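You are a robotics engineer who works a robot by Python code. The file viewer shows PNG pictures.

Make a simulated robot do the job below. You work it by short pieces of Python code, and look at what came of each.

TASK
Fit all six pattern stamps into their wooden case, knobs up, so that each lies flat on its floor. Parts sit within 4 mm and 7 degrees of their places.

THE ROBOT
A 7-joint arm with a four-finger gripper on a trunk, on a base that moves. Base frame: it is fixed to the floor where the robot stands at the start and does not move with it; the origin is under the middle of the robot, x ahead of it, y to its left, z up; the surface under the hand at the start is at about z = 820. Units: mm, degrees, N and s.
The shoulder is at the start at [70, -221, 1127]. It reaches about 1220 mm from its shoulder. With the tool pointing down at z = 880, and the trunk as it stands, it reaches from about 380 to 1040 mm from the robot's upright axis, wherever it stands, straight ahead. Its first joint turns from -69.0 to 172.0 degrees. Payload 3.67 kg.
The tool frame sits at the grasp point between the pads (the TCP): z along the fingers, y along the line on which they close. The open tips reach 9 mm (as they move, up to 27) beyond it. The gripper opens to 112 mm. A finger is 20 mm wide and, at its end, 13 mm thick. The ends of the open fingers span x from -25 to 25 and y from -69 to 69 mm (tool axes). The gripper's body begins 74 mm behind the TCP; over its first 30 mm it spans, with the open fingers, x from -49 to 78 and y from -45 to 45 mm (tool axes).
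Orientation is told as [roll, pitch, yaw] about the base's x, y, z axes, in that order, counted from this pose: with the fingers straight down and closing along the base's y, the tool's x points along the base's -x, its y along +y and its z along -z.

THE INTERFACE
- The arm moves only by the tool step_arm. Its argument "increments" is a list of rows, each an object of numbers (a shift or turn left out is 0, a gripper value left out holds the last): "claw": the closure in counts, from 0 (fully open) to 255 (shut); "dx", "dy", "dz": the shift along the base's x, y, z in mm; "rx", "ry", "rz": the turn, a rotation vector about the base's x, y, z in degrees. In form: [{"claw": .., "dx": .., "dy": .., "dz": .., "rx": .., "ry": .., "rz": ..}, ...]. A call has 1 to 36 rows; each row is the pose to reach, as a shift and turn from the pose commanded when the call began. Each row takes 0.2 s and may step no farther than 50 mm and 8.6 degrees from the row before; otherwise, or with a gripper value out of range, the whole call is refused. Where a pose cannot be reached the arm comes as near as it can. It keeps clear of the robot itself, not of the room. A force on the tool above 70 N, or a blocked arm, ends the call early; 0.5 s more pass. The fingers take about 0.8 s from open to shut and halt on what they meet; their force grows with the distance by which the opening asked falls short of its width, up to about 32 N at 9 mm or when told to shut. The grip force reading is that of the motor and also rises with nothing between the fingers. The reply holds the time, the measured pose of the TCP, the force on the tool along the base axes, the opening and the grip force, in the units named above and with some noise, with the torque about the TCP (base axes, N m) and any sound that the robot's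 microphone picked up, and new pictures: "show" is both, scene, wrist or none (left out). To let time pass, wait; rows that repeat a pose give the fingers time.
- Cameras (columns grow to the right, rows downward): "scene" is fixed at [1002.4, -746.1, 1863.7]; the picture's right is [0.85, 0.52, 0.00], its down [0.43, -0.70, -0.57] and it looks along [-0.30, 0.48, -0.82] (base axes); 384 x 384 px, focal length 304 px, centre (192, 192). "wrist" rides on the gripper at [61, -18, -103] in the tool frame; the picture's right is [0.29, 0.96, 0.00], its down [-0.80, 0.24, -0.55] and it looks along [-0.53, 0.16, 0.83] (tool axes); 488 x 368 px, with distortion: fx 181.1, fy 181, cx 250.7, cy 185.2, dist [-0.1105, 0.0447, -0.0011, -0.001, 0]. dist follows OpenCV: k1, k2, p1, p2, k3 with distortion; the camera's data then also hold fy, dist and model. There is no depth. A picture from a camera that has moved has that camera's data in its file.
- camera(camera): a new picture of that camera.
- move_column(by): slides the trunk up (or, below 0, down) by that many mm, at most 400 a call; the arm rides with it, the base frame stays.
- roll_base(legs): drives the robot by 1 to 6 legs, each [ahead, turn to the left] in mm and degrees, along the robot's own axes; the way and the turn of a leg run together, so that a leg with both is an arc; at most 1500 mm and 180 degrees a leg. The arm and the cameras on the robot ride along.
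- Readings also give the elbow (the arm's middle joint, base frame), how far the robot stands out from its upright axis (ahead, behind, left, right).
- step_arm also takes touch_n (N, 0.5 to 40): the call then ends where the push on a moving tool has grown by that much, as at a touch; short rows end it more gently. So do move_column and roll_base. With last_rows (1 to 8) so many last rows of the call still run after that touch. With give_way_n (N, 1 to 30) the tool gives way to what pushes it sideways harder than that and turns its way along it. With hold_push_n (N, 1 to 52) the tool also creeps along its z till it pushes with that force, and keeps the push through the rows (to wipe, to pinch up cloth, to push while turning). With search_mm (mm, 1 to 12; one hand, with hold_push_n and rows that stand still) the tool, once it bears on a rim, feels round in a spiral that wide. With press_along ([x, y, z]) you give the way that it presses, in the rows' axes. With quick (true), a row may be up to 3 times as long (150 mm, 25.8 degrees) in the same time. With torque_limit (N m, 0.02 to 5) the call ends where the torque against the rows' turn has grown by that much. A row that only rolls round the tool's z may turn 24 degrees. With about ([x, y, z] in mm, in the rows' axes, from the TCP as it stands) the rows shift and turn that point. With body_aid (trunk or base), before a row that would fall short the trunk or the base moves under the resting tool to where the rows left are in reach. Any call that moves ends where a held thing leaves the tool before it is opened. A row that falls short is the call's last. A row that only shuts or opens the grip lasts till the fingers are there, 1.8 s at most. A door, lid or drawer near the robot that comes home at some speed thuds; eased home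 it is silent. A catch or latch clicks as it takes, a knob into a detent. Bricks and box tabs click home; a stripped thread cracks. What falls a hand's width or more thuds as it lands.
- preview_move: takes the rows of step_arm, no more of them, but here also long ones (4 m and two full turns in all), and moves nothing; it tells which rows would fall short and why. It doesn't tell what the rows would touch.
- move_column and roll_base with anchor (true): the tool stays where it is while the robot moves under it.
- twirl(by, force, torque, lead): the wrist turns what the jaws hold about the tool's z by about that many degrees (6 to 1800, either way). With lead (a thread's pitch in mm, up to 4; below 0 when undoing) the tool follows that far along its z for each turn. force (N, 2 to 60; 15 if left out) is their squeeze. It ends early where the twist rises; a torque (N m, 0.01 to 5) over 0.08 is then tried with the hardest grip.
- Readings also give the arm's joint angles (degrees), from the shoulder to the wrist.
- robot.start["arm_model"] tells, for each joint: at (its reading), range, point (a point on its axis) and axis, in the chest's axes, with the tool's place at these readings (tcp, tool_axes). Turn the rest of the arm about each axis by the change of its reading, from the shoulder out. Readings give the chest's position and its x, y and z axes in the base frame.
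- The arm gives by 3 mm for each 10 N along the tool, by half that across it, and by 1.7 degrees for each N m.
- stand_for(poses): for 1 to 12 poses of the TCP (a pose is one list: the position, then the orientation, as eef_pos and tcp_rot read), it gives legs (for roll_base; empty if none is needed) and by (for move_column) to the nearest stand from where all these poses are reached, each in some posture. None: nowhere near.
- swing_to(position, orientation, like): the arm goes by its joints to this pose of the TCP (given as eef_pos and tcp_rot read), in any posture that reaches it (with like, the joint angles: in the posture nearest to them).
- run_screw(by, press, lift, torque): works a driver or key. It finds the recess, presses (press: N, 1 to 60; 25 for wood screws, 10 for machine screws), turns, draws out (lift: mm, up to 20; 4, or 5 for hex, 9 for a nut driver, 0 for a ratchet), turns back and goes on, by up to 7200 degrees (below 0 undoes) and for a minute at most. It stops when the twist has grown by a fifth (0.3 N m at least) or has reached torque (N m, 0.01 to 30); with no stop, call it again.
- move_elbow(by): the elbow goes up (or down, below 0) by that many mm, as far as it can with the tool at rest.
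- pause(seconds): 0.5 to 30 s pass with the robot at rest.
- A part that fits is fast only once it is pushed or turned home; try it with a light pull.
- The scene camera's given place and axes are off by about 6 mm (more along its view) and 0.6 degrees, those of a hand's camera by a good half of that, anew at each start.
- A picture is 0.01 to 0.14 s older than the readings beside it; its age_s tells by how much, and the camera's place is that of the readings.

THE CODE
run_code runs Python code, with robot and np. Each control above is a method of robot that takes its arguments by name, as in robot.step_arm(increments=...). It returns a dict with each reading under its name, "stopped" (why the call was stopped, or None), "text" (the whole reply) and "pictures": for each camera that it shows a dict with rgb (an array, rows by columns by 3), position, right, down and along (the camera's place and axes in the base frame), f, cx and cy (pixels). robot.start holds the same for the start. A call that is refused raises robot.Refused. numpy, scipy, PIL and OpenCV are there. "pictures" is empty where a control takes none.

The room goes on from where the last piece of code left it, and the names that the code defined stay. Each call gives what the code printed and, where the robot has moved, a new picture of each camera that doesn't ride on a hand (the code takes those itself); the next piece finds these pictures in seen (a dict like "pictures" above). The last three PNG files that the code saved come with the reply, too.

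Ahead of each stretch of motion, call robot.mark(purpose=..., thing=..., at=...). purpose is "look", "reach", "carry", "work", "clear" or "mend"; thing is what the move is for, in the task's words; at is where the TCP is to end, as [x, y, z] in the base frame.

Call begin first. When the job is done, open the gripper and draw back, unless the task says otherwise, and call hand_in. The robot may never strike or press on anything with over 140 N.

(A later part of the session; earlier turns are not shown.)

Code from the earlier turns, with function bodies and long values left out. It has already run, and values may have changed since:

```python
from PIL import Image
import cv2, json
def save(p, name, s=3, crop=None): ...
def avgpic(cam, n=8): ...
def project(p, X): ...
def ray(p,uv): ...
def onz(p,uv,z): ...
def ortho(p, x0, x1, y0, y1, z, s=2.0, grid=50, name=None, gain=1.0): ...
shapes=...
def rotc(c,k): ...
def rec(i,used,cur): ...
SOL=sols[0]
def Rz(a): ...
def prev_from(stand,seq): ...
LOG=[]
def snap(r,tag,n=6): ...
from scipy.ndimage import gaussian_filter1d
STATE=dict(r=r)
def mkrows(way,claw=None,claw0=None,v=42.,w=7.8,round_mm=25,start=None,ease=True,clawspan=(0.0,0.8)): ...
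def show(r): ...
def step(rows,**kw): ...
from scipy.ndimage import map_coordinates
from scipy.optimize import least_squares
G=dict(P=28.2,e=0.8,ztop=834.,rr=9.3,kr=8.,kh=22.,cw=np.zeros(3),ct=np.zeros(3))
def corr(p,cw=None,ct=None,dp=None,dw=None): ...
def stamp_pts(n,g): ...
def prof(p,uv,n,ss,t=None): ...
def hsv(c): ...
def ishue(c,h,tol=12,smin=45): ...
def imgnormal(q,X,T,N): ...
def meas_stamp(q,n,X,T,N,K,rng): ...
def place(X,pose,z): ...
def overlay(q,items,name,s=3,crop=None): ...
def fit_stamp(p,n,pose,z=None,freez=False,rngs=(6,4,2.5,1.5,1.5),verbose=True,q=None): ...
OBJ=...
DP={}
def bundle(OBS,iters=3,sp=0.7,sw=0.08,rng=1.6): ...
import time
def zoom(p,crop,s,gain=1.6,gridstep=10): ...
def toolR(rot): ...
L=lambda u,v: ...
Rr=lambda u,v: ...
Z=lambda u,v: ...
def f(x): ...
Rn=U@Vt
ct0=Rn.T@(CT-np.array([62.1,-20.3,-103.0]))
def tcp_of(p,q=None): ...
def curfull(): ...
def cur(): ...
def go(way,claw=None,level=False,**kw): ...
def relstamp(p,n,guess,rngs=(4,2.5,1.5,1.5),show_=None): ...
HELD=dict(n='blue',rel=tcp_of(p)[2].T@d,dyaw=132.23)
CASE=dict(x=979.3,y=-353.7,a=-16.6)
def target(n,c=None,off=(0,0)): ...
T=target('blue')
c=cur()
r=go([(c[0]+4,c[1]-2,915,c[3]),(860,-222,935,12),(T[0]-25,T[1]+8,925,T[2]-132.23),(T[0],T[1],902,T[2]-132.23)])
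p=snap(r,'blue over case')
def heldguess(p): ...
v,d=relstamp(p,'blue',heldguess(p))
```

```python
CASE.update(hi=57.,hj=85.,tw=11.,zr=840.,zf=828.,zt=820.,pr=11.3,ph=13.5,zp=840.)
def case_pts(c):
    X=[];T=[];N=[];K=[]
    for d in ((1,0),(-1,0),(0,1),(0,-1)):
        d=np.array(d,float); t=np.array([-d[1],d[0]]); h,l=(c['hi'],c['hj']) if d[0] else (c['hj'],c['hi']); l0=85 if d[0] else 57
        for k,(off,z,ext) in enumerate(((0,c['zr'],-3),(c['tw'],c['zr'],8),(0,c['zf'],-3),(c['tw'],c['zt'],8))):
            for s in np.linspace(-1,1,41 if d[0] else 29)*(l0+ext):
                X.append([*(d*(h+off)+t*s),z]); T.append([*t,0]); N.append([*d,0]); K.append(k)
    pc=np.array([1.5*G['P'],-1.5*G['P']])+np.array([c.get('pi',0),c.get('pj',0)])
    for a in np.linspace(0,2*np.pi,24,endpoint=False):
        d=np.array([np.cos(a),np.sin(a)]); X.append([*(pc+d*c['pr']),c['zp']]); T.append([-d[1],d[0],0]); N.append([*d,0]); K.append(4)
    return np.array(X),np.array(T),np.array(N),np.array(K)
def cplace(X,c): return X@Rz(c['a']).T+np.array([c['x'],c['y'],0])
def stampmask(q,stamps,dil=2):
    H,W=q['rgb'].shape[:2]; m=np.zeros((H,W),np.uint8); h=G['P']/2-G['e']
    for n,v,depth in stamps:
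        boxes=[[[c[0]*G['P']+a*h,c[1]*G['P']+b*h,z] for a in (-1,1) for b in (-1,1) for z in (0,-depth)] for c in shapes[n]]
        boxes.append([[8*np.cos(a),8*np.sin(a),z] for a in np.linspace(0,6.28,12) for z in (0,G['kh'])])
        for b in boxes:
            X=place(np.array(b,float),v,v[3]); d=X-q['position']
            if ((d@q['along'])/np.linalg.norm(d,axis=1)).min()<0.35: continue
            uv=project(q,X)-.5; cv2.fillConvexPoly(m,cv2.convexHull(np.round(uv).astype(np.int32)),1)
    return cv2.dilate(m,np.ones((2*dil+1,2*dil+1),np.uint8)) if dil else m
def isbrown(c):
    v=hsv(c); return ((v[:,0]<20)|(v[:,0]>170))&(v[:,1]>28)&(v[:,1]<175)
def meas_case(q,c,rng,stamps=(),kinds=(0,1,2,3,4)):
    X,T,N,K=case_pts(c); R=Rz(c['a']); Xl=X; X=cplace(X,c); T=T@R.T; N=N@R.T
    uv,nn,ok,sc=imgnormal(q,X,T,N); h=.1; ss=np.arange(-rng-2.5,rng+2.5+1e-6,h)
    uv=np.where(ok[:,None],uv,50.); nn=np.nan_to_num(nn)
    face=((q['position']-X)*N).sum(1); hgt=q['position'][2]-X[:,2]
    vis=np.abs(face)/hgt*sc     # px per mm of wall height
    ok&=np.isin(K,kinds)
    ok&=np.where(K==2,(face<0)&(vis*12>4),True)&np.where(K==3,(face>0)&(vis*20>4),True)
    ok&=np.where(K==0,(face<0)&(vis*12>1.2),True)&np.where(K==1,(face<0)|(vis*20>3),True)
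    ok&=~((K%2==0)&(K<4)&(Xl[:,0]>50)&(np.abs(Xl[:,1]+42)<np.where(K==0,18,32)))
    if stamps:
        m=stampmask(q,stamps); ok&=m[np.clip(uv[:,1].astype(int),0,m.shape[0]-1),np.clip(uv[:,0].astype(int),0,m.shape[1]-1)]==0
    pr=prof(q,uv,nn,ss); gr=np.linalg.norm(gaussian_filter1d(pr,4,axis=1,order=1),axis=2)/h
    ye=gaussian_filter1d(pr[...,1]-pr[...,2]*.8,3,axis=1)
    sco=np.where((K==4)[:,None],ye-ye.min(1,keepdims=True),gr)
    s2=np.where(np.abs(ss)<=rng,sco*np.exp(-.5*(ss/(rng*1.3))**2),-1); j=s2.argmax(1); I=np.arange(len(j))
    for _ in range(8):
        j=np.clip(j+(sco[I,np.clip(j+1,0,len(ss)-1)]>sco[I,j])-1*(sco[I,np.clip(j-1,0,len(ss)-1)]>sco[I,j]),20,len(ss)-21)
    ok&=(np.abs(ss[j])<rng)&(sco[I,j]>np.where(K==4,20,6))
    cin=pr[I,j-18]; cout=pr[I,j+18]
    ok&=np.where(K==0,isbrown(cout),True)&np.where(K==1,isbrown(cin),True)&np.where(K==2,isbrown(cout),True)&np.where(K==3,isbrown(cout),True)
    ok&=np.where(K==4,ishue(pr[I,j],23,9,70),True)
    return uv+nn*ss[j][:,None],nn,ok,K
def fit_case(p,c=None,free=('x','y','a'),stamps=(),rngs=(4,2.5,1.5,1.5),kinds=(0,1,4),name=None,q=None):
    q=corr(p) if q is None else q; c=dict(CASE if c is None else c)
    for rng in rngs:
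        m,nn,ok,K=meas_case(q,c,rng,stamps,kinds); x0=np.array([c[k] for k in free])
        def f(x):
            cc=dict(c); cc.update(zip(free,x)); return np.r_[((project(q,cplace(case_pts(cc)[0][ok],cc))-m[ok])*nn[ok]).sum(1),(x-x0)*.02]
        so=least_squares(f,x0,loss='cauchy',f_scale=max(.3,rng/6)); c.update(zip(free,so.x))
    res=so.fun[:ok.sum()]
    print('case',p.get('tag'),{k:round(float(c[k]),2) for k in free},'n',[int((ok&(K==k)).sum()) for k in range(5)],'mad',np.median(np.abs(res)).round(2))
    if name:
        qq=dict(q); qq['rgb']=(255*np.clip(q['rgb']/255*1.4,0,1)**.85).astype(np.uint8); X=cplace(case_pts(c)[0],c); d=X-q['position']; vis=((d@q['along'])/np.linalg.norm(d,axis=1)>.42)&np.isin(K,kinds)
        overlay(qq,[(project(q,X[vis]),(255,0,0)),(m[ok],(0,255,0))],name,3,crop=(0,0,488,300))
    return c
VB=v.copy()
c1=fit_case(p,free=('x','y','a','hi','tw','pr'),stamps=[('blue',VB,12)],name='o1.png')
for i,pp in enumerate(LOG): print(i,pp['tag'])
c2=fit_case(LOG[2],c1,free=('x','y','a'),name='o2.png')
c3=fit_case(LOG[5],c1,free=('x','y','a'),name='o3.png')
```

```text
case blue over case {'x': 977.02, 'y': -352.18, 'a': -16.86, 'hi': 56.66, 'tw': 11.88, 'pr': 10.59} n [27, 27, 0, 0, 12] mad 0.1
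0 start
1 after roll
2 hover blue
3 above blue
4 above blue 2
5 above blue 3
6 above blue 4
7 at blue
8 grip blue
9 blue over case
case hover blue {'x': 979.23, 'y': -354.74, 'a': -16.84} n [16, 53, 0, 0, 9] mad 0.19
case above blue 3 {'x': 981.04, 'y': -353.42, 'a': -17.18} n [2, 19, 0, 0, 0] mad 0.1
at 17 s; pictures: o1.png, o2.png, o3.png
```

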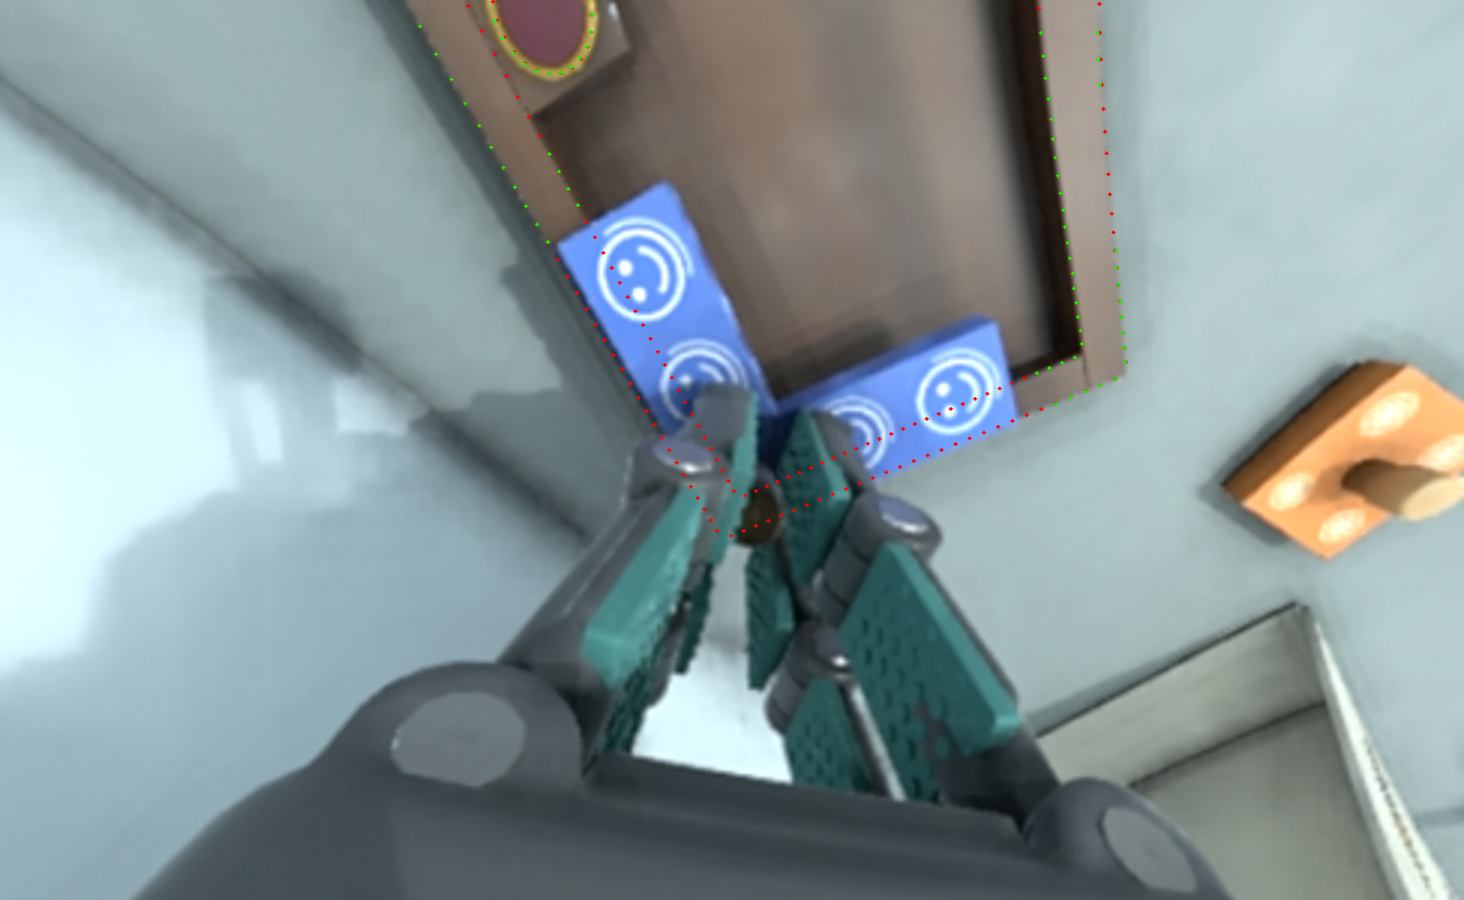

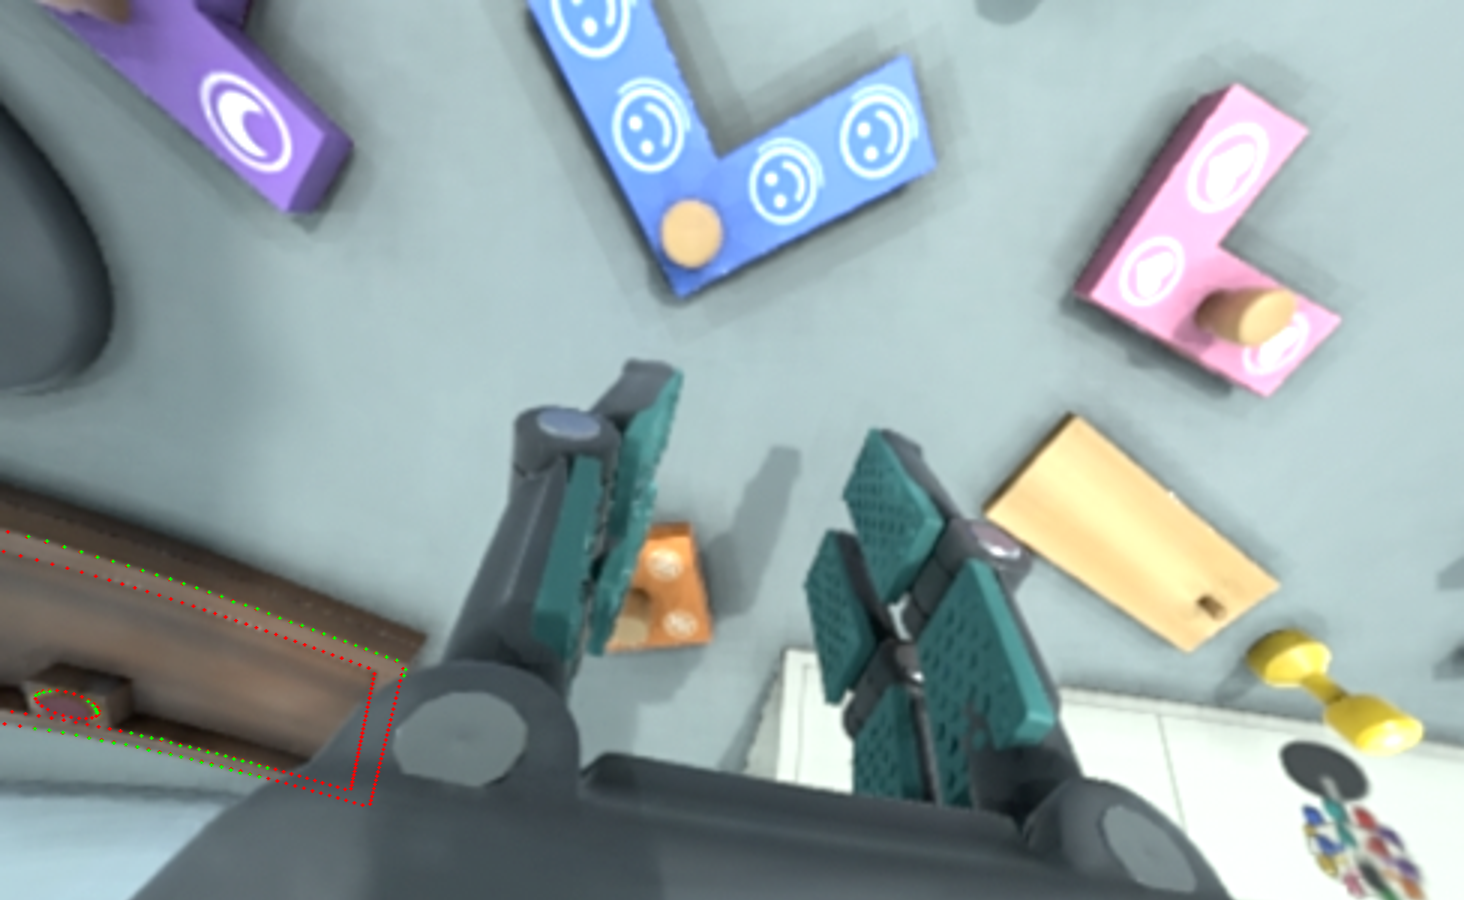

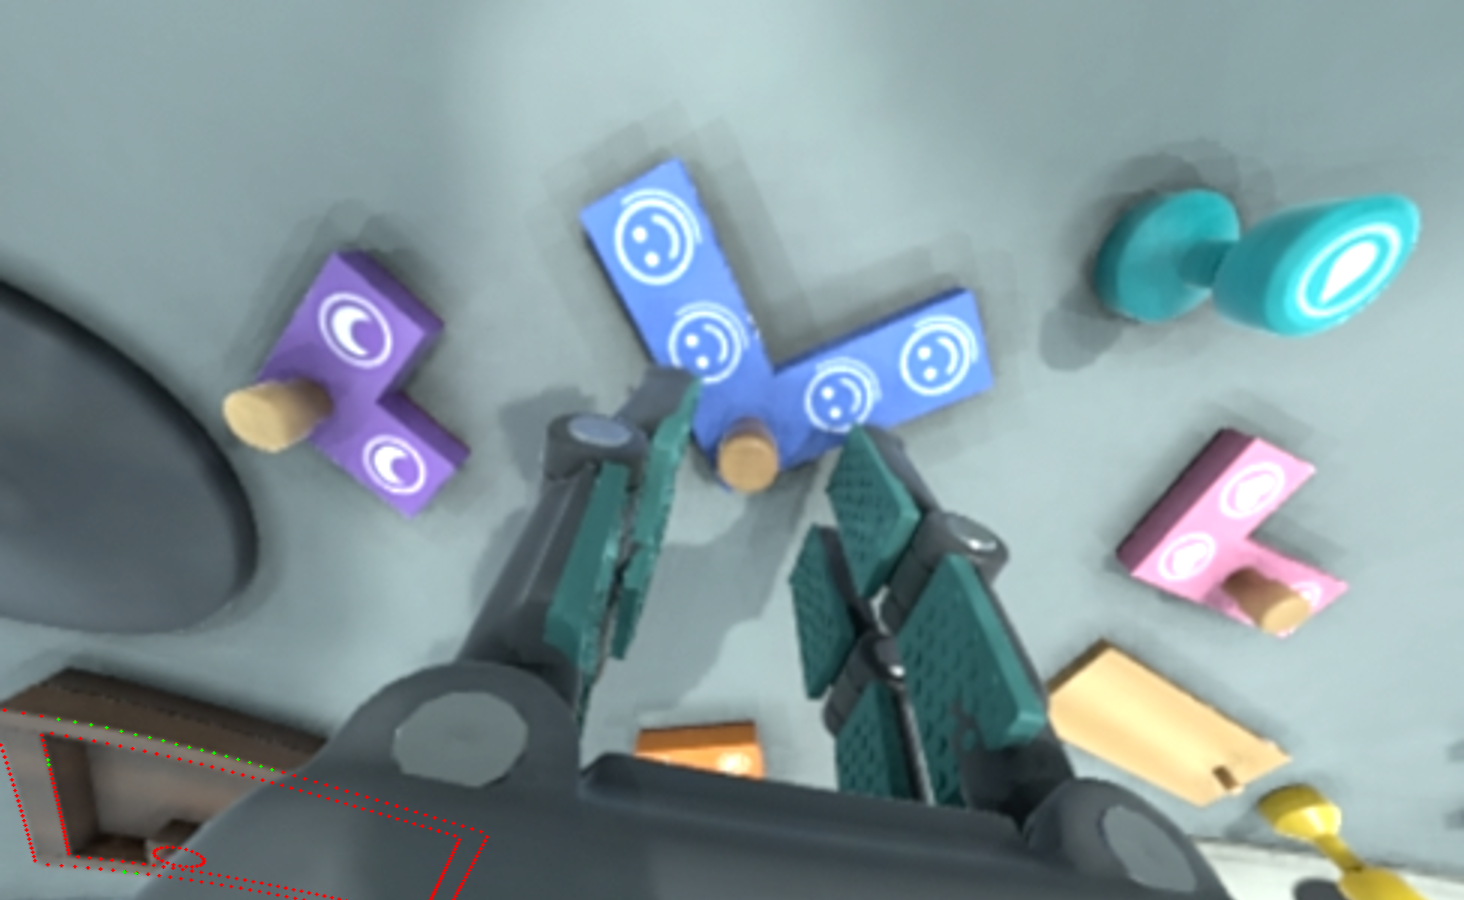

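```python
CASE.update(c1); CASE.update(pi=0.,pj=0.)
_spl={}
def prof(p,uv,n,ss,t=None):
    from scipy.ndimage import spline_filter
    key=id(p['rgb'])
    if key not in _spl: _spl[key]=(p['rgb'],[spline_filter(p['rgb'][...,c].astype(float),3,mode='nearest') for c in range(3)])
    im=_spl[key][1]; out=0; t=np.stack([-n[:,1],n[:,0]],1)
    for o in (-.7,0,.7):
        q=uv[:,None]+n[:,None]*ss[None,:,None]+o*t[:,None]-0.5
        out=out+np.stack([map_coordinates(im[c],[q[...,1],q[...,0]],order=3,mode='nearest',prefilter=False) for c in range(3)],-1)/3
    return out
def linear(fn,base,keys):
    X0=fn(base); B=np.stack([fn({**base,k:base[k]+1})-X0 for k in keys],-1); b0=np.array([base[k] for k in keys])
    return lambda g: X0+B@(np.array([g[k] for k in keys])-b0)
def bundle2(OBS,COBS,iters=3,sp=1.0,sw=0.08,rng=1.6,kinds=(0,1,2,3,4),fixP=None):
    gk=['P','e','ztop','rr','kr','kh']; ck=['x','y','a','hi','hj','tw','zr','zf','zt','pr','zp','pi','pj']
    objs=sorted({o for _,o in OBS}); pics=sorted({i for i,_ in OBS}|{i for i,_ in COBS})
    SL={n:linear(lambda g,n=n:stamp_pts(n,g)[0],dict(G),['P','e','rr','kr','kh']) for n in {OBJ[o][0] for o in objs}}
    CL=linear(lambda c:case_pts(c)[0],dict(CASE),ck[3:])
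    def unpack(x):
        g=dict(zip(gk,x[:6])); g['cw']=x[6:9]; g['ct']=x[9:12]; k=12
        c=dict(zip(ck,x[k:k+len(ck)])); k+=len(ck)
        po={o:x[k+3*a:k+3*a+3] for a,o in enumerate(objs)}; k+=3*len(objs)
        dp={i:x[k+6*a:k+6*a+6] for a,i in enumerate(pics)}
        return g,c,po,dp
    x=np.r_[[G[k] for k in gk],G['cw'],G['ct'],[CASE[k] for k in ck],np.concatenate([OBJ[o][1][:3] for o in objs]),np.concatenate([DP.get(i,np.zeros(6)) for i in pics])]
    zof=lambda o,g,c: g['ztop']+(c['zf']-c['zt'] if o.endswith('_in') else 0)
    for itn in range(iters):
        g,c,po,dp=unpack(x); M=[]; MC=[]; Q={i:corr(LOG[i],g['cw'],g['ct'],dp[i][:3],dp[i][3:]) for i in pics}; rg=rng*(2.2 if itn==0 else 1.4 if itn==1 else 1)
        for i,o in OBS:
            n=OBJ[o][0]; X,T,N,K=stamp_pts(n,g); R=Rz(po[o][2]); M.append(meas_stamp(Q[i],n,place(X,po[o],zof(o,g,c)),T@R.T,N@R.T,K,rg))
        for i,st in COBS: MC.append(meas_case(Q[i],c,rg,st,kinds))
        def f(x):
            g,c,po,dp=unpack(x); out=[]; Q={i:corr(LOG[i],g['cw'],g['ct'],dp[i][:3],dp[i][3:]) for i in pics}; XS={n:SL[n](g) for n in SL}; XC=cplace(CL(c),c)
            for (i,o),(m,nn,ok) in zip(OBS,M): out.append(((project(Q[i],place(XS[OBJ[o][0]][ok],po[o],zof(o,g,c)))-m[ok])*nn[ok]).sum(1))
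            for (i,st),(m,nn,ok,K) in zip(COBS,MC): out.append(((project(Q[i],XC[ok])-m[ok])*nn[ok]).sum(1))
            e=np.concatenate(out)/(.3*rg/rng); out=[np.sign(e)*np.sqrt(np.log1p(e*e))*.6]
            out+=[g['cw']/.3,(g['ct']-ct0)/np.array([1,1,1.]),[(Rn@(g['ct']-ct0))[2]/.05,(c['hj']-c['hi']-g['P'])/.1,c['pi']/.5,c['pj']/.3,(c['zp']-c['zr'])/2,(c['zf']-828)/4,(c['zt']-820)/4]]+[np.r_[dp[i][:3]/sp,dp[i][3:]/sw] for i in pics]
            if fixP: out.append([(g['P']-fixP)/.01])
            return np.concatenate(out)
        so=least_squares(f,x,max_nfev=8,x_scale='jac'); x=so.x
    g,c,po,dp=unpack(x); C=np.sqrt(np.diag(np.linalg.inv(so.jac.T@so.jac)))
    G.update(g); DP.update(dp); CASE.update(c)
    for o in objs: OBJ[o][1]=list(po[o])
    print({k:np.round(v,2).tolist() for k,v in g.items()},'sd',C[:12].round(2)); print({k:round(float(v),2) for k,v in c.items()},'sd',C[12:12+len(ck)].round(2)); print({o:np.round(v,2).tolist() for o,v in po.items()}); print({i:v.round(2).tolist() for i,v in dp.items()})
OBJ['blue0'][1]=[798,-108,130.1]; OBJ['blue2'][1]=[716,-157.8,126.85]
OBS=[(0,'blue0'),(0,'pink'),(0,'orange'),(0,'purple'),(1,'pink'),(1,'orange'),(1,'blue0'),(2,'blue'),(2,'pink'),(2,'purple'),(2,'orange'),(3,'blue2'),(3,'pink'),(3,'purple'),(3,'orange'),(5,'blue2'),(5,'pink'),(5,'purple'),(7,'blue2'),(7,'pink'),(7,'purple'),(9,'orange')]
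COBS=[(2,[]),(3,[]),(5,[]),(7,[]),(9,[('blue',VB,12)])]
t=time.time(); bundle2(OBS,COBS,iters=4); print(time.time()-t)
```

```text
{'P': 28.04, 'e': 0.41, 'ztop': 832.37, 'rr': 8.74, 'kr': 7.67, 'kh': 20.37, 'cw': [0.39, 0.18, 0.13], 'ct': [1.21, -0.05, 4.41]} sd [0.07 0.02 0.6  0.03 0.05 0.09 0.05 0.08 0.11 0.9  0.75 0.5 ]
{'x': 977.38, 'y': -352.58, 'a': -17.08, 'hi': 56.45, 'hj': 84.53, 'tw': 11.81, 'zr': 841.13, 'zf': 829.63, 'zt': 820.0, 'pr': 10.82, 'zp': 842.1, 'pi': -0.14, 'pj': 0.01} sd [1.24 1.25 0.16 0.18 0.23 0.13 0.58 0.61 4.   0.18 0.67 0.22 0.25]
{'blue': [745.65, -139.11, 128.14], 'blue0': [797.14, -107.86, 130.17], 'blue2': [715.14, -158.02, 126.82], 'orange': [885.29, -140.75, 20.23], 'pink': [726.69, 29.54, -9.42], 'purple': [729.77, -285.51, 53.58]}
{0: [0.22, 1.0, 0.52, 0.03, -0.01, 0.05], 1: [-0.26, -0.32, -0.7, 0.01, 0.02, 0.01], 2: [0.3, 0.09, 0.19, 0.02, 0.02, 0.06], 3: [-0.59, 0.47, 0.86, 0.03, 0.04, -0.0], 5: [0.1, -0.36, -0.38, -0.05, -0.03, -0.08], 7: [-0.25, -0.82, -1.02, -0.03, -0.0, 0.05], 9: [0.48, -0.06, 0.43, -0.0, 0.0, -0.08]}
15.563879489898682
at 17 s; pictures: none, as the robot has not moved
```

```python
G['P']=28.0; G['e']=0.42; CASE.update(hi=56.5,hj=84.5,pi=0.,pj=0.)
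PLACED={}   # name -> pose in the case's axes (i, j, angle)
def incase(v,c):
    d=Rz(-c['a'])[:2,:2]@(np.array(v[:2])-np.array([c['x'],c['y']])); return np.r_[d,v[2]-c['a']]
def fromcase(w,c):
    return np.r_[Rz(c['a'])[:2,:2]@np.array(w[:2])+np.array([c['x'],c['y']]),w[2]+c['a']]
def nominal(n):
    i,j,k=SOL[n][1]; return np.array([(i-1.5)*G['P'],(j-2.5)*G['P'],90.*k])
def wrap(a,m=360): return (a+m/2)%m-m/2
SYM=dict(orange=90,green=180)
def shiftcase(c,dz):
    c=dict(c)
    for k in ('zr','zf','zp','zt'): c[k]=c[k]+dz
    return c
def fit_scene(p,held=None,c=None,name=None,rngs=(4,2.5,1.5,1.3),placed=True,sz=1.2,gain=1.4):
    # joint fit: the case (x,y,angle,height), the stamps lying in it (each x,y,angle), the held one apart
    q=corr(p); c0=dict(CASE if c is None else c); ns=list(PLACED) if placed else []
    x=np.r_[c0['x'],c0['y'],c0['a'],0.,np.concatenate([PLACED[n] for n in ns]) if ns else []]; x00=x.copy()
    XC=case_pts(c0)[0]; SP={n:stamp_pts(n,G) for n in ns}
    def un(x):
        c=shiftcase(c0,x[3]); c.update(x=x[0],y=x[1],a=x[2])
        return c,{n:np.r_[fromcase(x[4+3*a:7+3*a],c),c['zf']+12.2] for a,n in enumerate(ns)}
    hm=stampmask(q,[held],2) if held else None
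    for rng in rngs:
        c,vs=un(x); st=[(n,vs[n],1.0) for n in ns]+([held] if held else [])
        MC=meas_case(q,c,rng,st,(0,1,4)); M={}
        for n in ns:
            X,T,N,K=SP[n]; R=Rz(vs[n][2]); Xw=place(X,vs[n],vs[n][3]); m,nn,ok=meas_stamp(q,n,Xw,T@R.T,N@R.T,K,rng)
            if hm is not None: ok&=hm[np.clip(m[:,1].astype(int),0,hm.shape[0]-1),np.clip(m[:,0].astype(int),0,hm.shape[1]-1)]==0
            M[n]=(m,nn,ok)
        def f(x):
            c,vs=un(x); m,nn,ok,K=MC; out=[((project(q,cplace(XC[ok],c)+[0,0,x[3]])-m[ok])*nn[ok]).sum(1)]
            for n in ns:
                m,nn,ok=M[n]; out.append(((project(q,place(SP[n][0][ok],vs[n],vs[n][3]))-m[ok])*nn[ok]).sum(1))
            e=np.concatenate(out)/max(.3,rng/6); e=np.sign(e)*np.sqrt(np.log1p(e*e))*.6
            return np.r_[e,(x[:3]-x00[:3])/10,x[3]/sz,(x[4:]-x00[4:])/.4]
        so=least_squares(f,x); x=so.x
    c,vs=un(x); sd=np.sqrt(np.diag(np.linalg.inv(so.jac.T@so.jac)))
    print('case',x[:4].round(2),'sd',sd[:4].round(2),'n',[int((MC[2]&(MC[3]==k)).sum()) for k in (0,1,4)])
    pl={}
    for a,n in enumerate(ns):
        pl[n]=x[4+3*a:7+3*a].copy(); o=pl[n]-nominal(n); o[2]=wrap(o[2],SYM.get(n,360)); print('  ',n,'off nominal',o.round(2),'n',int(M[n][2].sum()))
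    if held:
        o=incase(held[1],c)-nominal(held[0]); o[2]=wrap(o[2],SYM.get(held[0],360)); print('   HELD',held[0],'off nominal',o.round(2),'top over rim',round(held[1][3]-c['zr'],2))
    if name:
        qq=dict(q); qq['rgb']=(255*np.clip(q['rgb']/255*gain,0,1)**.85).astype(np.uint8)
        it=[(MC[0][MC[2]],(0,255,0))]+[(M[n][0][M[n][2]],(255,255,0)) for n in ns]
        if held:
            X=stamp_pts(held[0],G); it.append((project(q,place(X[0][X[3]<2],held[1],held[1][3])),(255,0,0)))
        overlay(qq,it,name,3,crop=(0,0,488,290))
    return c,pl
def look(tag,name='wrist.png',c=None):
    p=snap(STATE['r'],tag); v,d=relstamp(p,HELD['n'],heldguess(p),rngs=(3,2,1.5,1.3))
    HELD['rel']=tcp_of(p)[2].T@d; HELD['dyaw']=v[2]-tcp_of(p)[1][2]
    c,pl=fit_scene(p,(HELD['n'],v,12.),c=c,name=name); p['held']=(HELD['n'],v,12.); return p,v,c,pl
def delta(v,c,off=(0,0,0)):
    n=HELD['n']; w=fromcase(nominal(n)+np.array(off),c); d=w-v[:3]; d[2]=wrap(d[2],SYM.get(n,360)); return d
p,v,c,pl=look('blue over case 2'); d=delta(v,c,(-1.5,-1.5,0)); dz=-(v[3]-c['zr']-6); print(d,dz)
rows=[dict(dx=d[0],dy=d[1],rz=d[2],dz=dz*.25),dict(dx=d[0],dy=d[1],rz=d[2],dz=dz*.5),dict(dx=d[0],dy=d[1],rz=d[2],dz=dz*.75),dict(dx=d[0],dy=d[1],rz=d[2],dz=dz)]
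r=step(rows,touch_n=4)
p,v,c,pl=look('blue half in')
```

```text
blue blue over case 2 [1039.91 -299.38  163.03  868.53] n [53, 50, 0] mad 0.1
  tcp [1039.78 -299.53  899.96] [ 0.26  0.12 31.13] rel base [  0.13   0.15 -31.43] rel tool [-0.26 -0.09 31.43] dyaw 131.9
case [ 9.7690e+02 -3.5263e+02 -1.7040e+01 -3.6000e-01] sd [0.07 0.1  0.07 0.15] n [27, 27, 12]
   HELD blue off nominal [ 2.64 -0.63  0.08] top over rim 27.77
[-4.21104565  0.37634526 -0.07821622] -21.7662953141039
{'t': 18.0, 'eef_pos': [1035.8, -299.6, 878.7], 'tcp_rot': [0.2, 0.0, 31.1], 'contact_force': [0.7, -1.3, 0.4], 'ft_torque': [0.0, 0.02, -0.02], 'width': 11.2, 'grasp_force': 30.6, 'stopped': None, 'joint angles': [133.5, 42.0, -9.0, 95.3, -37.8, -33.8, -15.1]}
["joints allow a turn about the tool's z of: [260.0, -170.0]"]
blue blue half in [1034.72 -297.7   162.98  846.99] n [54, 50, 0] mad 0.1
  tcp [1034.55 -297.83  878.53] [ 0.23  0.04 31.11] rel base [  0.17   0.13 -31.54] rel tool [-0.24 -0.1  31.54] dyaw 131.87
case [ 9.7595e+02 -3.5193e+02 -1.7060e+01 -8.0000e-02] sd [0.05 0.08 0.06 0.1 ] n [29, 44, 9]
   HELD blue off nominal [-1.73 -0.91  0.04] top over rim 5.94
at 18 s; pictures: scene, wrist.png
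```

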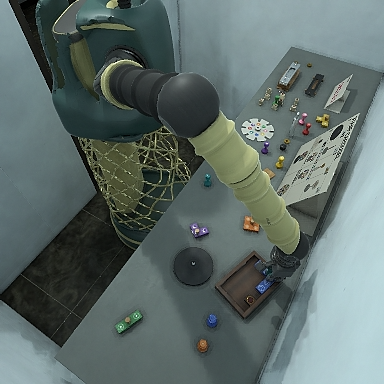

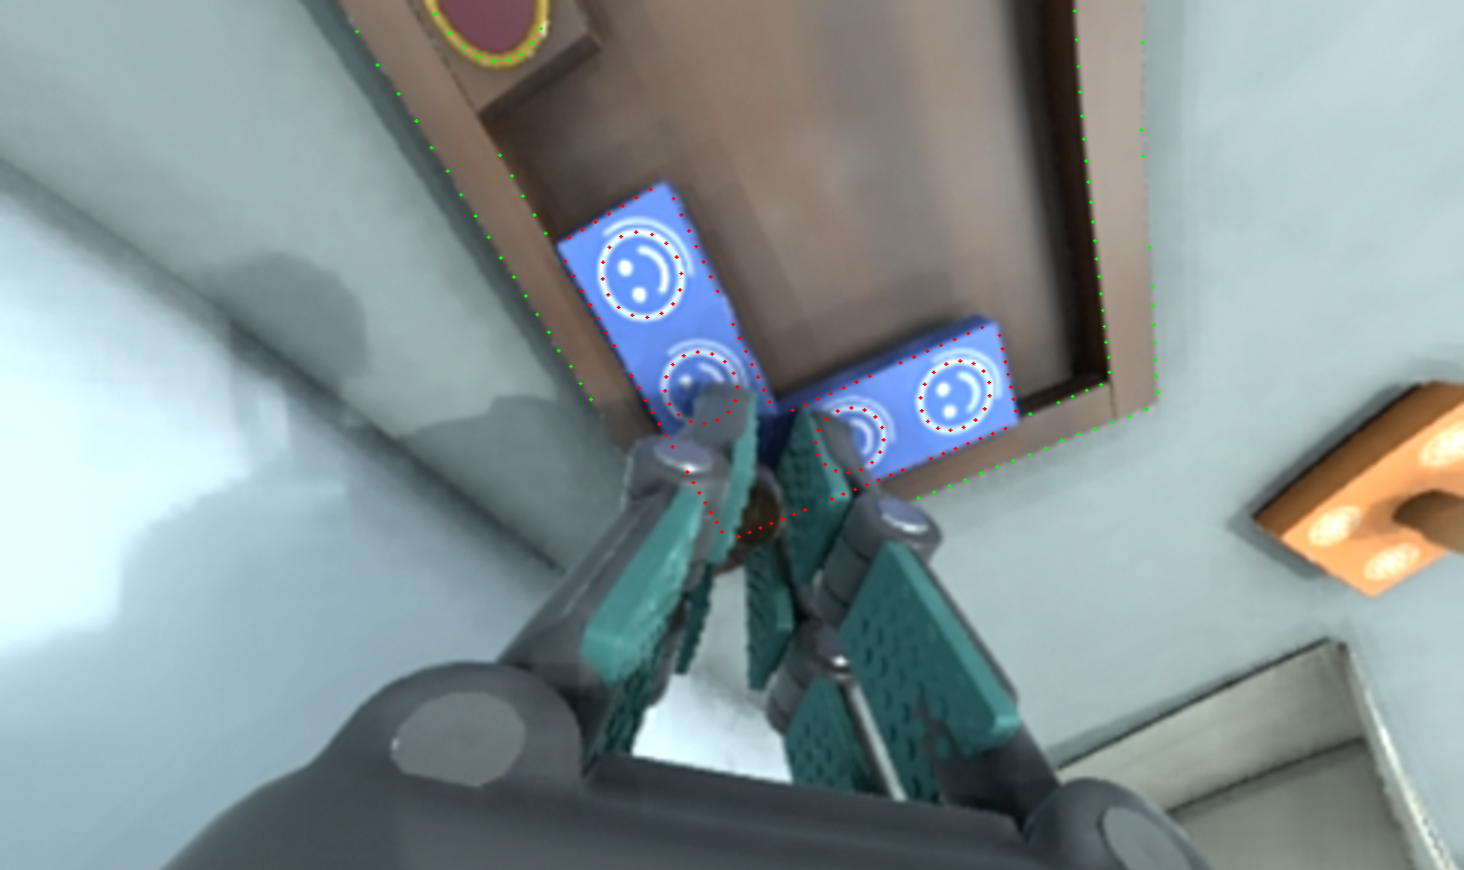

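```python
CASE.update(x=c['x'],y=c['y'],a=c['a'])
d=delta(v,c,(0.5,0.5,0)); print(d)
rows=[dict(dx=d[0],dy=d[1],rz=d[2],dz=z) for z in (-1.5,-3.5,-5.2,-6.5,-7.5)]
r=step(rows,touch_n=3)
p,v,c,pl=look('blue down')
```

```text
[ 2.54818276  0.69529818 -0.04179833]
{'t': 19.3, 'eef_pos': [1037.1, -298.0, 876.3], 'tcp_rot': [0.1, 0.0, 31.1], 'contact_force': [0.1, 0.4, -0.7], 'ft_torque': [0.0, -0.01, -0.02], 'width': 11.2, 'grasp_force': 30.2, 'stopped': "stopped in row 4: the force on the tool changed by as much as was asked; the commanded pose now lies on the row's line, as far along as the tool got", 'joint angles': [132.9, 41.9, -8.6, 94.8, -37.7, -33.9, -15.1]}
["joints allow a turn about the tool's z of: [260.0, -170.0]", "stopped in row 4: the force on the tool changed by as much as was asked; the commanded pose now lies on the row's line, as far along as the tool got"]
blue blue down [1037.07 -298.11  162.94  845.45] n [55, 50, 0] mad 0.1
  tcp [1036.94 -298.15  876.93] [ 0.14  0.2  31.05] rel base [  0.12   0.04 -31.48] rel tool [-0.23 -0.11 31.48] dyaw 131.89
case [ 976.09 -353.29  -17.17    1.01] sd [0.06 0.08 0.06 0.1 ] n [29, 42, 7]
   HELD blue off nominal [-0.02  0.72  0.1 ] top over rim 3.31
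at 19 s; pictures: scene, wrist.png
```

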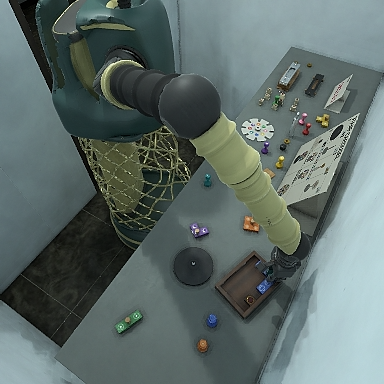

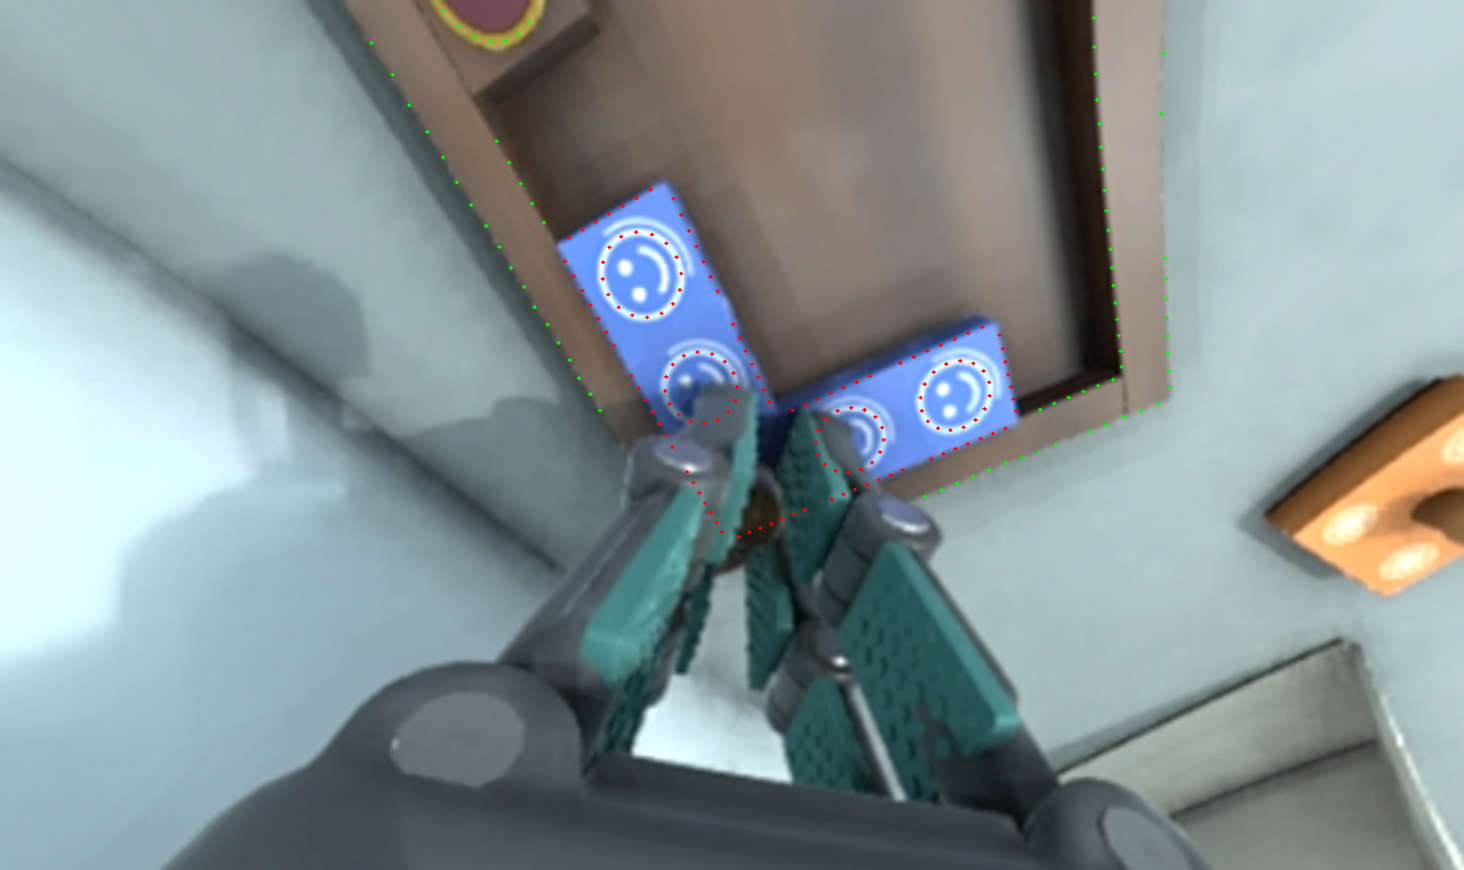

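```python
def qof(i): 
    d=DP.get(i,np.zeros(6)); return corr(LOG[i],dp=d[:3],dw=d[3:])
def wallprof(q,A,B,z0,z1,s=25):
    zs=np.arange(z0,z1,-1/s); ts=np.linspace(0,1,200)
    X=np.array(A)[None,None]*(1-ts)[None,:,None]+np.array(B)[None,None]*ts[None,:,None]; X=np.concatenate([np.broadcast_to(X,(len(zs),200,2)),np.broadcast_to(zs[:,None,None],(len(zs),200,1))],-1)
    uv=project(q,X).astype(np.float32); im=cv2.remap(q['rgb'],uv[...,0]-.5,uv[...,1]-.5,cv2.INTER_CUBIC)
    im=(255*np.clip(im/255*1.7,0,1)**.7).astype(np.uint8)
    for z in range(int(z1)+1,int(z0)+1,2):
        y=int((z0-z)*s); cv2.line(im,(0,y),(12,y),(255,255,0),1); cv2.putText(im,str(z),(14,y+4),0,.4,(255,255,0),1)
    return im
h=14-G['e']; T_=[]
def seg(o,a,b): 
    v=OBJ[o][1]; return [place(np.array([[*a,0]],float),v,0)[0,:2],place(np.array([[*b,0]],float),v,0)[0,:2]]
T_.append(wallprof(qof(7),*seg('purple',(h,28+h),(-h,28+h)),848,812))
T_.append(wallprof(qof(7),*seg('pink',(h,-28-h),(-28-h,-28-h)),848,812))
T_.append(wallprof(qof(3),*seg('orange',(-28,28),(-28,-28)),848,812))
cc=dict(CASE); cc.update(x=977.38,y=-352.58,a=-17.08)
cs=lambda a,b,c=cc:[cplace(np.array([[*a,0.]]),c)[0,:2],cplace(np.array([[*b,0.]]),c)[0,:2]]
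T_.append(wallprof(qof(2),*cs((-68.3,10),(-68.3,90)),848,812))
T_.append(wallprof(qof(2),*cs((56.5,-15),(56.5,30)),848,812))
T_.append(wallprof(corr(p,dp=np.array([0,0,-1.0])),*cs((-56.5,30),(-56.5,80),c),848,812))
Image.fromarray(np.hstack(T_)).save('o1.png')
```

```text
at 19 s; pictures: o1.png
```

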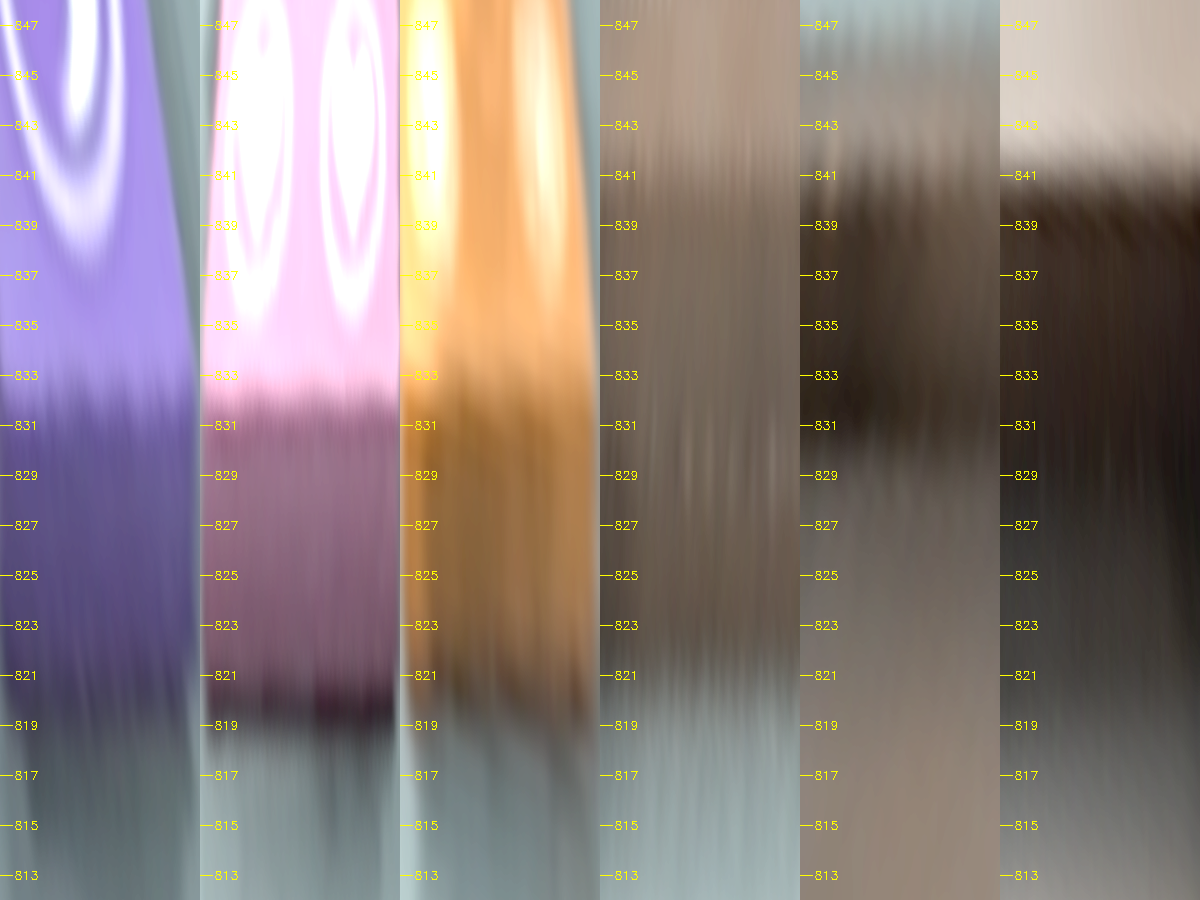

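```python
TH=14.0
import inspect
# seated stamps stand about 2.7 mm over the rim
CASE['zf']=CASE['zr']+2.7-12.2
d=delta(v,c,(0.45,0.6,0)); print(d)
robot.mark(purpose='clear',thing='blue pattern stamp',at=[1037,-298,915])
r=step([dict(dx=d[0],dy=d[1],dz=-0.4),dict(dx=d[0],dy=d[1],dz=-0.4,claw=212),dict(dx=d[0],dy=d[1],dz=-0.4,claw=198)])
p=snap(r,'blue released'); PLACED['blue']=nominal('blue')+[0.4,0.6,0]
c,pl=fit_scene(p,name='o1.png'); PLACED.update(pl)
k=OBJ['pink'][1]; c0=cur()
robot.mark(purpose='reach',thing='pink pattern stamp',at=[k[0],k[1],865])
r=go([(c0[0],c0[1],925,c0[3]),(850,-160,945,40),(k[0]+10,k[1]-12,920,50),(k[0],k[1],890,50)],claw=172,clawspan=(0.25,0.8))
p=snap(r,'above pink'); v,d=relstamp(p,'pink',k,show_='wrist.png')
```

```text
[ 0.41310187 -0.25074117 -0.10061884]
{'t': 20.4, 'eef_pos': [1038.0, -299.3, 876.6], 'tcp_rot': [0.3, 0.1, 31.1], 'contact_force': [0.1, -1.1, -0.2], 'ft_torque': [0.02, 0.01, -0.01], 'width': 24.5, 'grasp_force': 0.1, 'stopped': None, 'joint angles': [132.8, 42.0, -8.5, 94.6, -37.6, -34.0, -15.2]}
['mean force: [0.23, 0.13, -0.36]', "joints allow a turn about the tool's z of: [260.0, -170.0]"]
case [ 975.51 -351.96  -17.15    1.02] sd [0.06 0.08 0.06 0.09] n [29, 43, 6]
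   blue off nominal [ 0.44  0.72 -0.19] n 100
{'t': 24.4, 'eef_pos': [727.5, 27.7, 890.6], 'tcp_rot': [0.0, 0.1, 50.0], 'contact_force': [-0.3, -0.3, -0.4], 'ft_torque': [0.03, -0.02, -0.02], 'width': 36.5, 'grasp_force': 0.1, 'stopped': None, 'joint angles': [135.5, -1.7, 1.3, 135.8, -32.3, 0.4, 6.1]}
["joints allow a turn about the tool's z of: [360.0, -310.0]"]
tcp_c [725.62  27.07 889.32] [-0.05  0.05 49.97] err [-1.07 -2.47 -0.68]
pink above pink [724.75  28.34  -9.4  832.16] n [63, 41, 2] mad 0.1
  tcp [725.62  27.07 889.32] [-0.05  0.05 49.97] rel base [ -0.87   1.27 -57.17] rel tool [-0.47  1.53 57.17] dyaw -59.37
at 24 s; pictures: scene, o1.png, wrist.png
```

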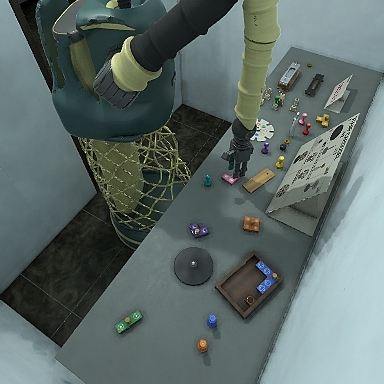

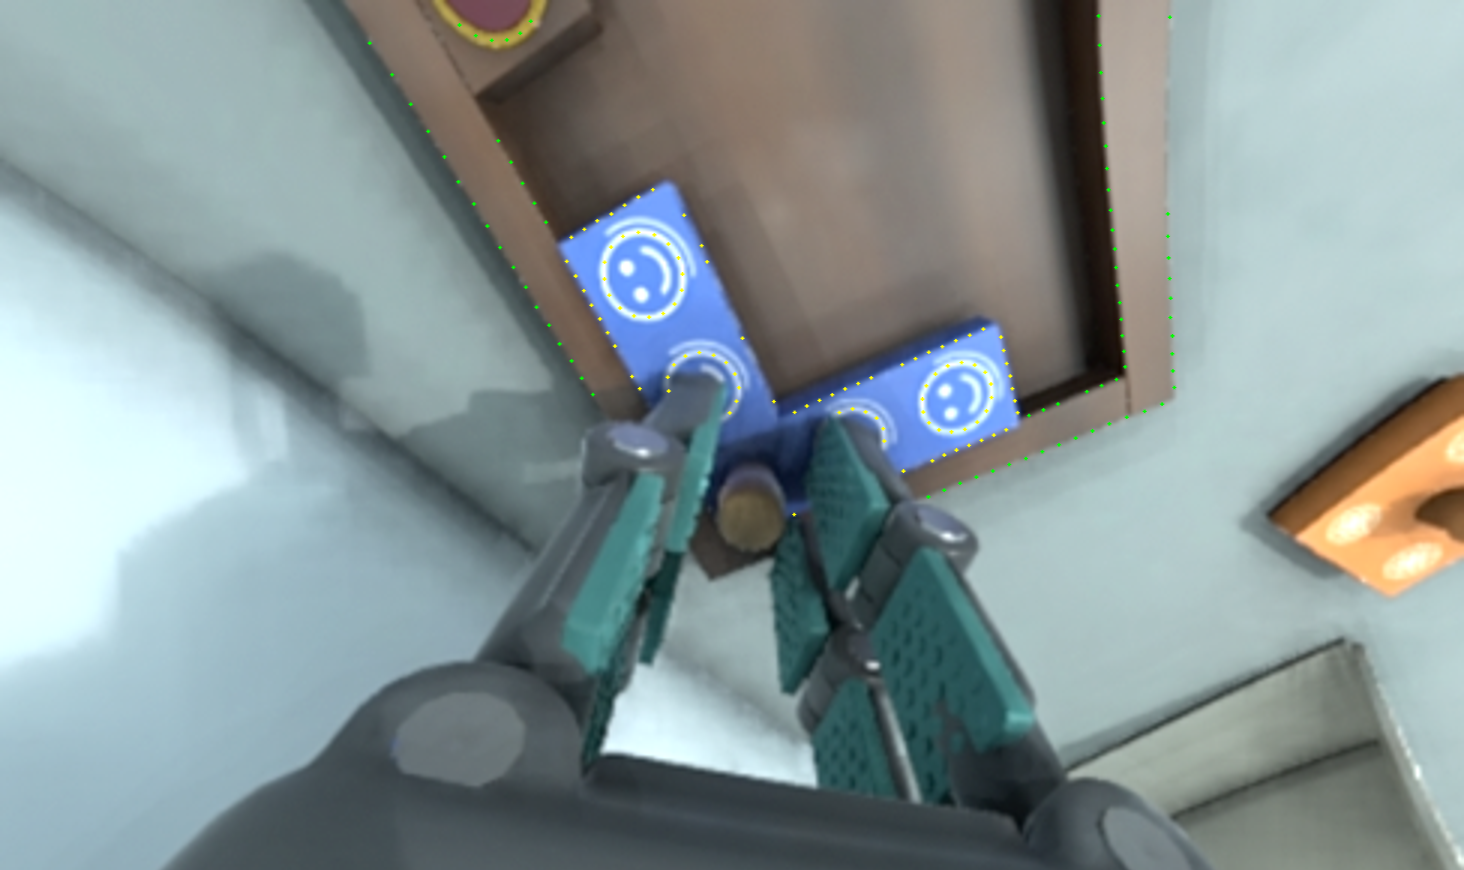

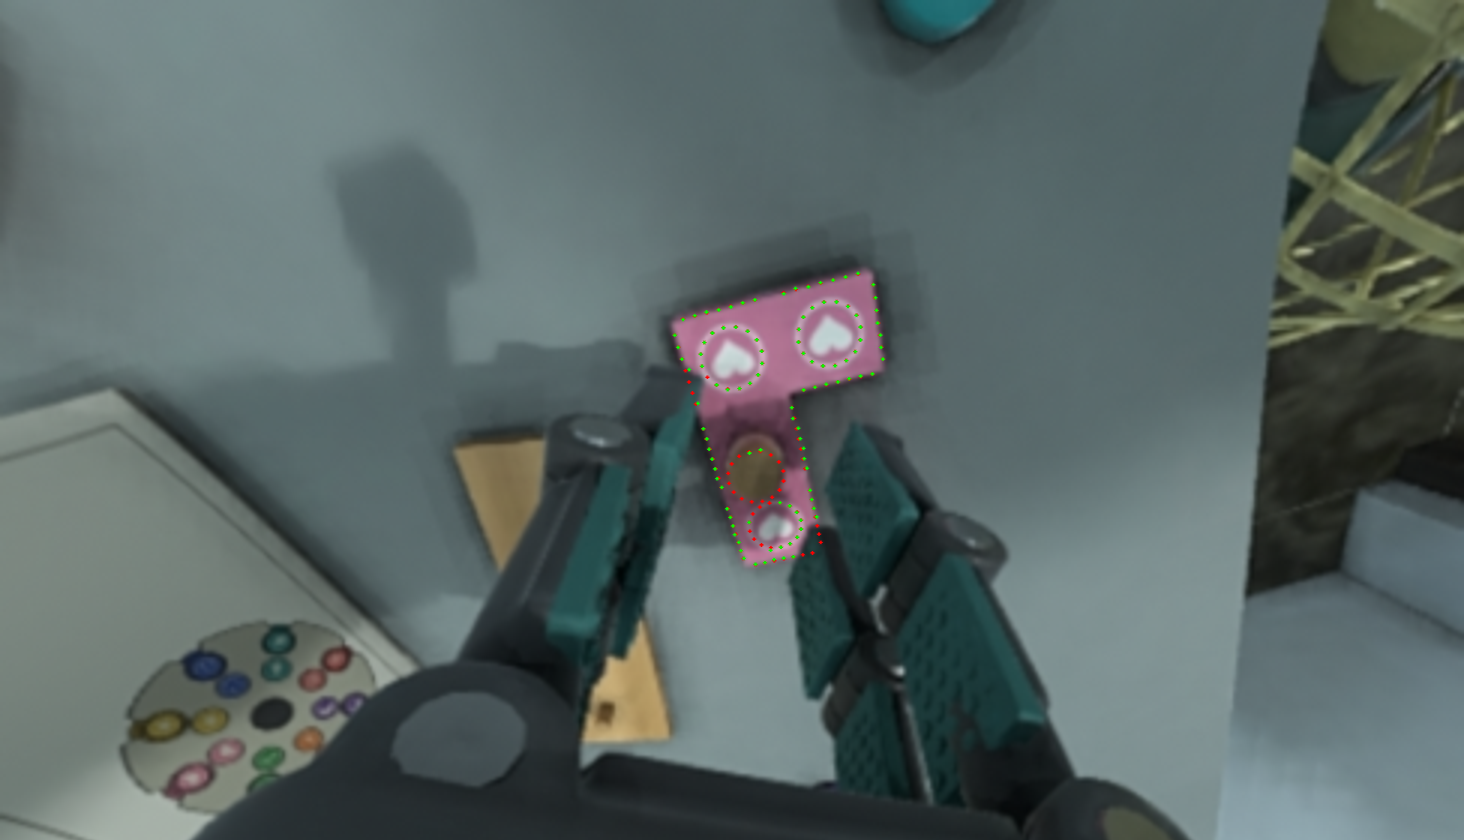

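```python
def grasp(n,p,v,d,name='wrist.png'):
    Rt=tcp_of(p)[2]; s=d-Rt@np.array([-0.25,-0.1,31.5])
    rows=[dict(dx=s[0]*f,dy=s[1]*f,dz=s[2]*g) for f,g in ((.7,.25),(1,.65),(1,.92),(1,1))]
    rows[2]['claw']=180; rows[3]['claw']=192
    rows+=[dict(dx=s[0],dy=s[1],dz=s[2],claw=cl) for cl in (212,235,255)]
    r=step(rows); p=snap(r,'grip '+n); v,d=relstamp(p,n,v,show_=name); t,e,Rt=tcp_of(p)
    HELD.update(n=n,rel=Rt.T@d,dyaw=v[2]-e[2]); return p,v,d
p,v,d=grasp('pink',p,v,d)
```

```text
{'t': 26.3, 'eef_pos': [726.9, 27.7, 864.1], 'tcp_rot': [-0.1, 0.2, 50.0], 'contact_force': [-1.0, -0.1, 0.0], 'ft_torque': [-0.03, -0.01, -0.02], 'width': 11.8, 'grasp_force': 31.8, 'stopped': None, 'joint angles': [132.0, -3.2, 0.6, 134.7, -31.7, 3.0, 6.3]}
['mean force: [-0.04, 0.25, 0.27]', "joints allow a turn about the tool's z of: [290.0, -100.0]"]
pink grip pink [725.43  27.55 -11.02 832.27] n [38, 26, 0] mad 0.1
  tcp [725.18  27.51 863.58] [ 0.    0.21 49.96] rel base [ 2.500e-01  3.000e-02 -3.131e+01] rel tool [-0.3  -0.17 31.3 ] dyaw -60.98
at 26 s; pictures: scene, wrist.png
```

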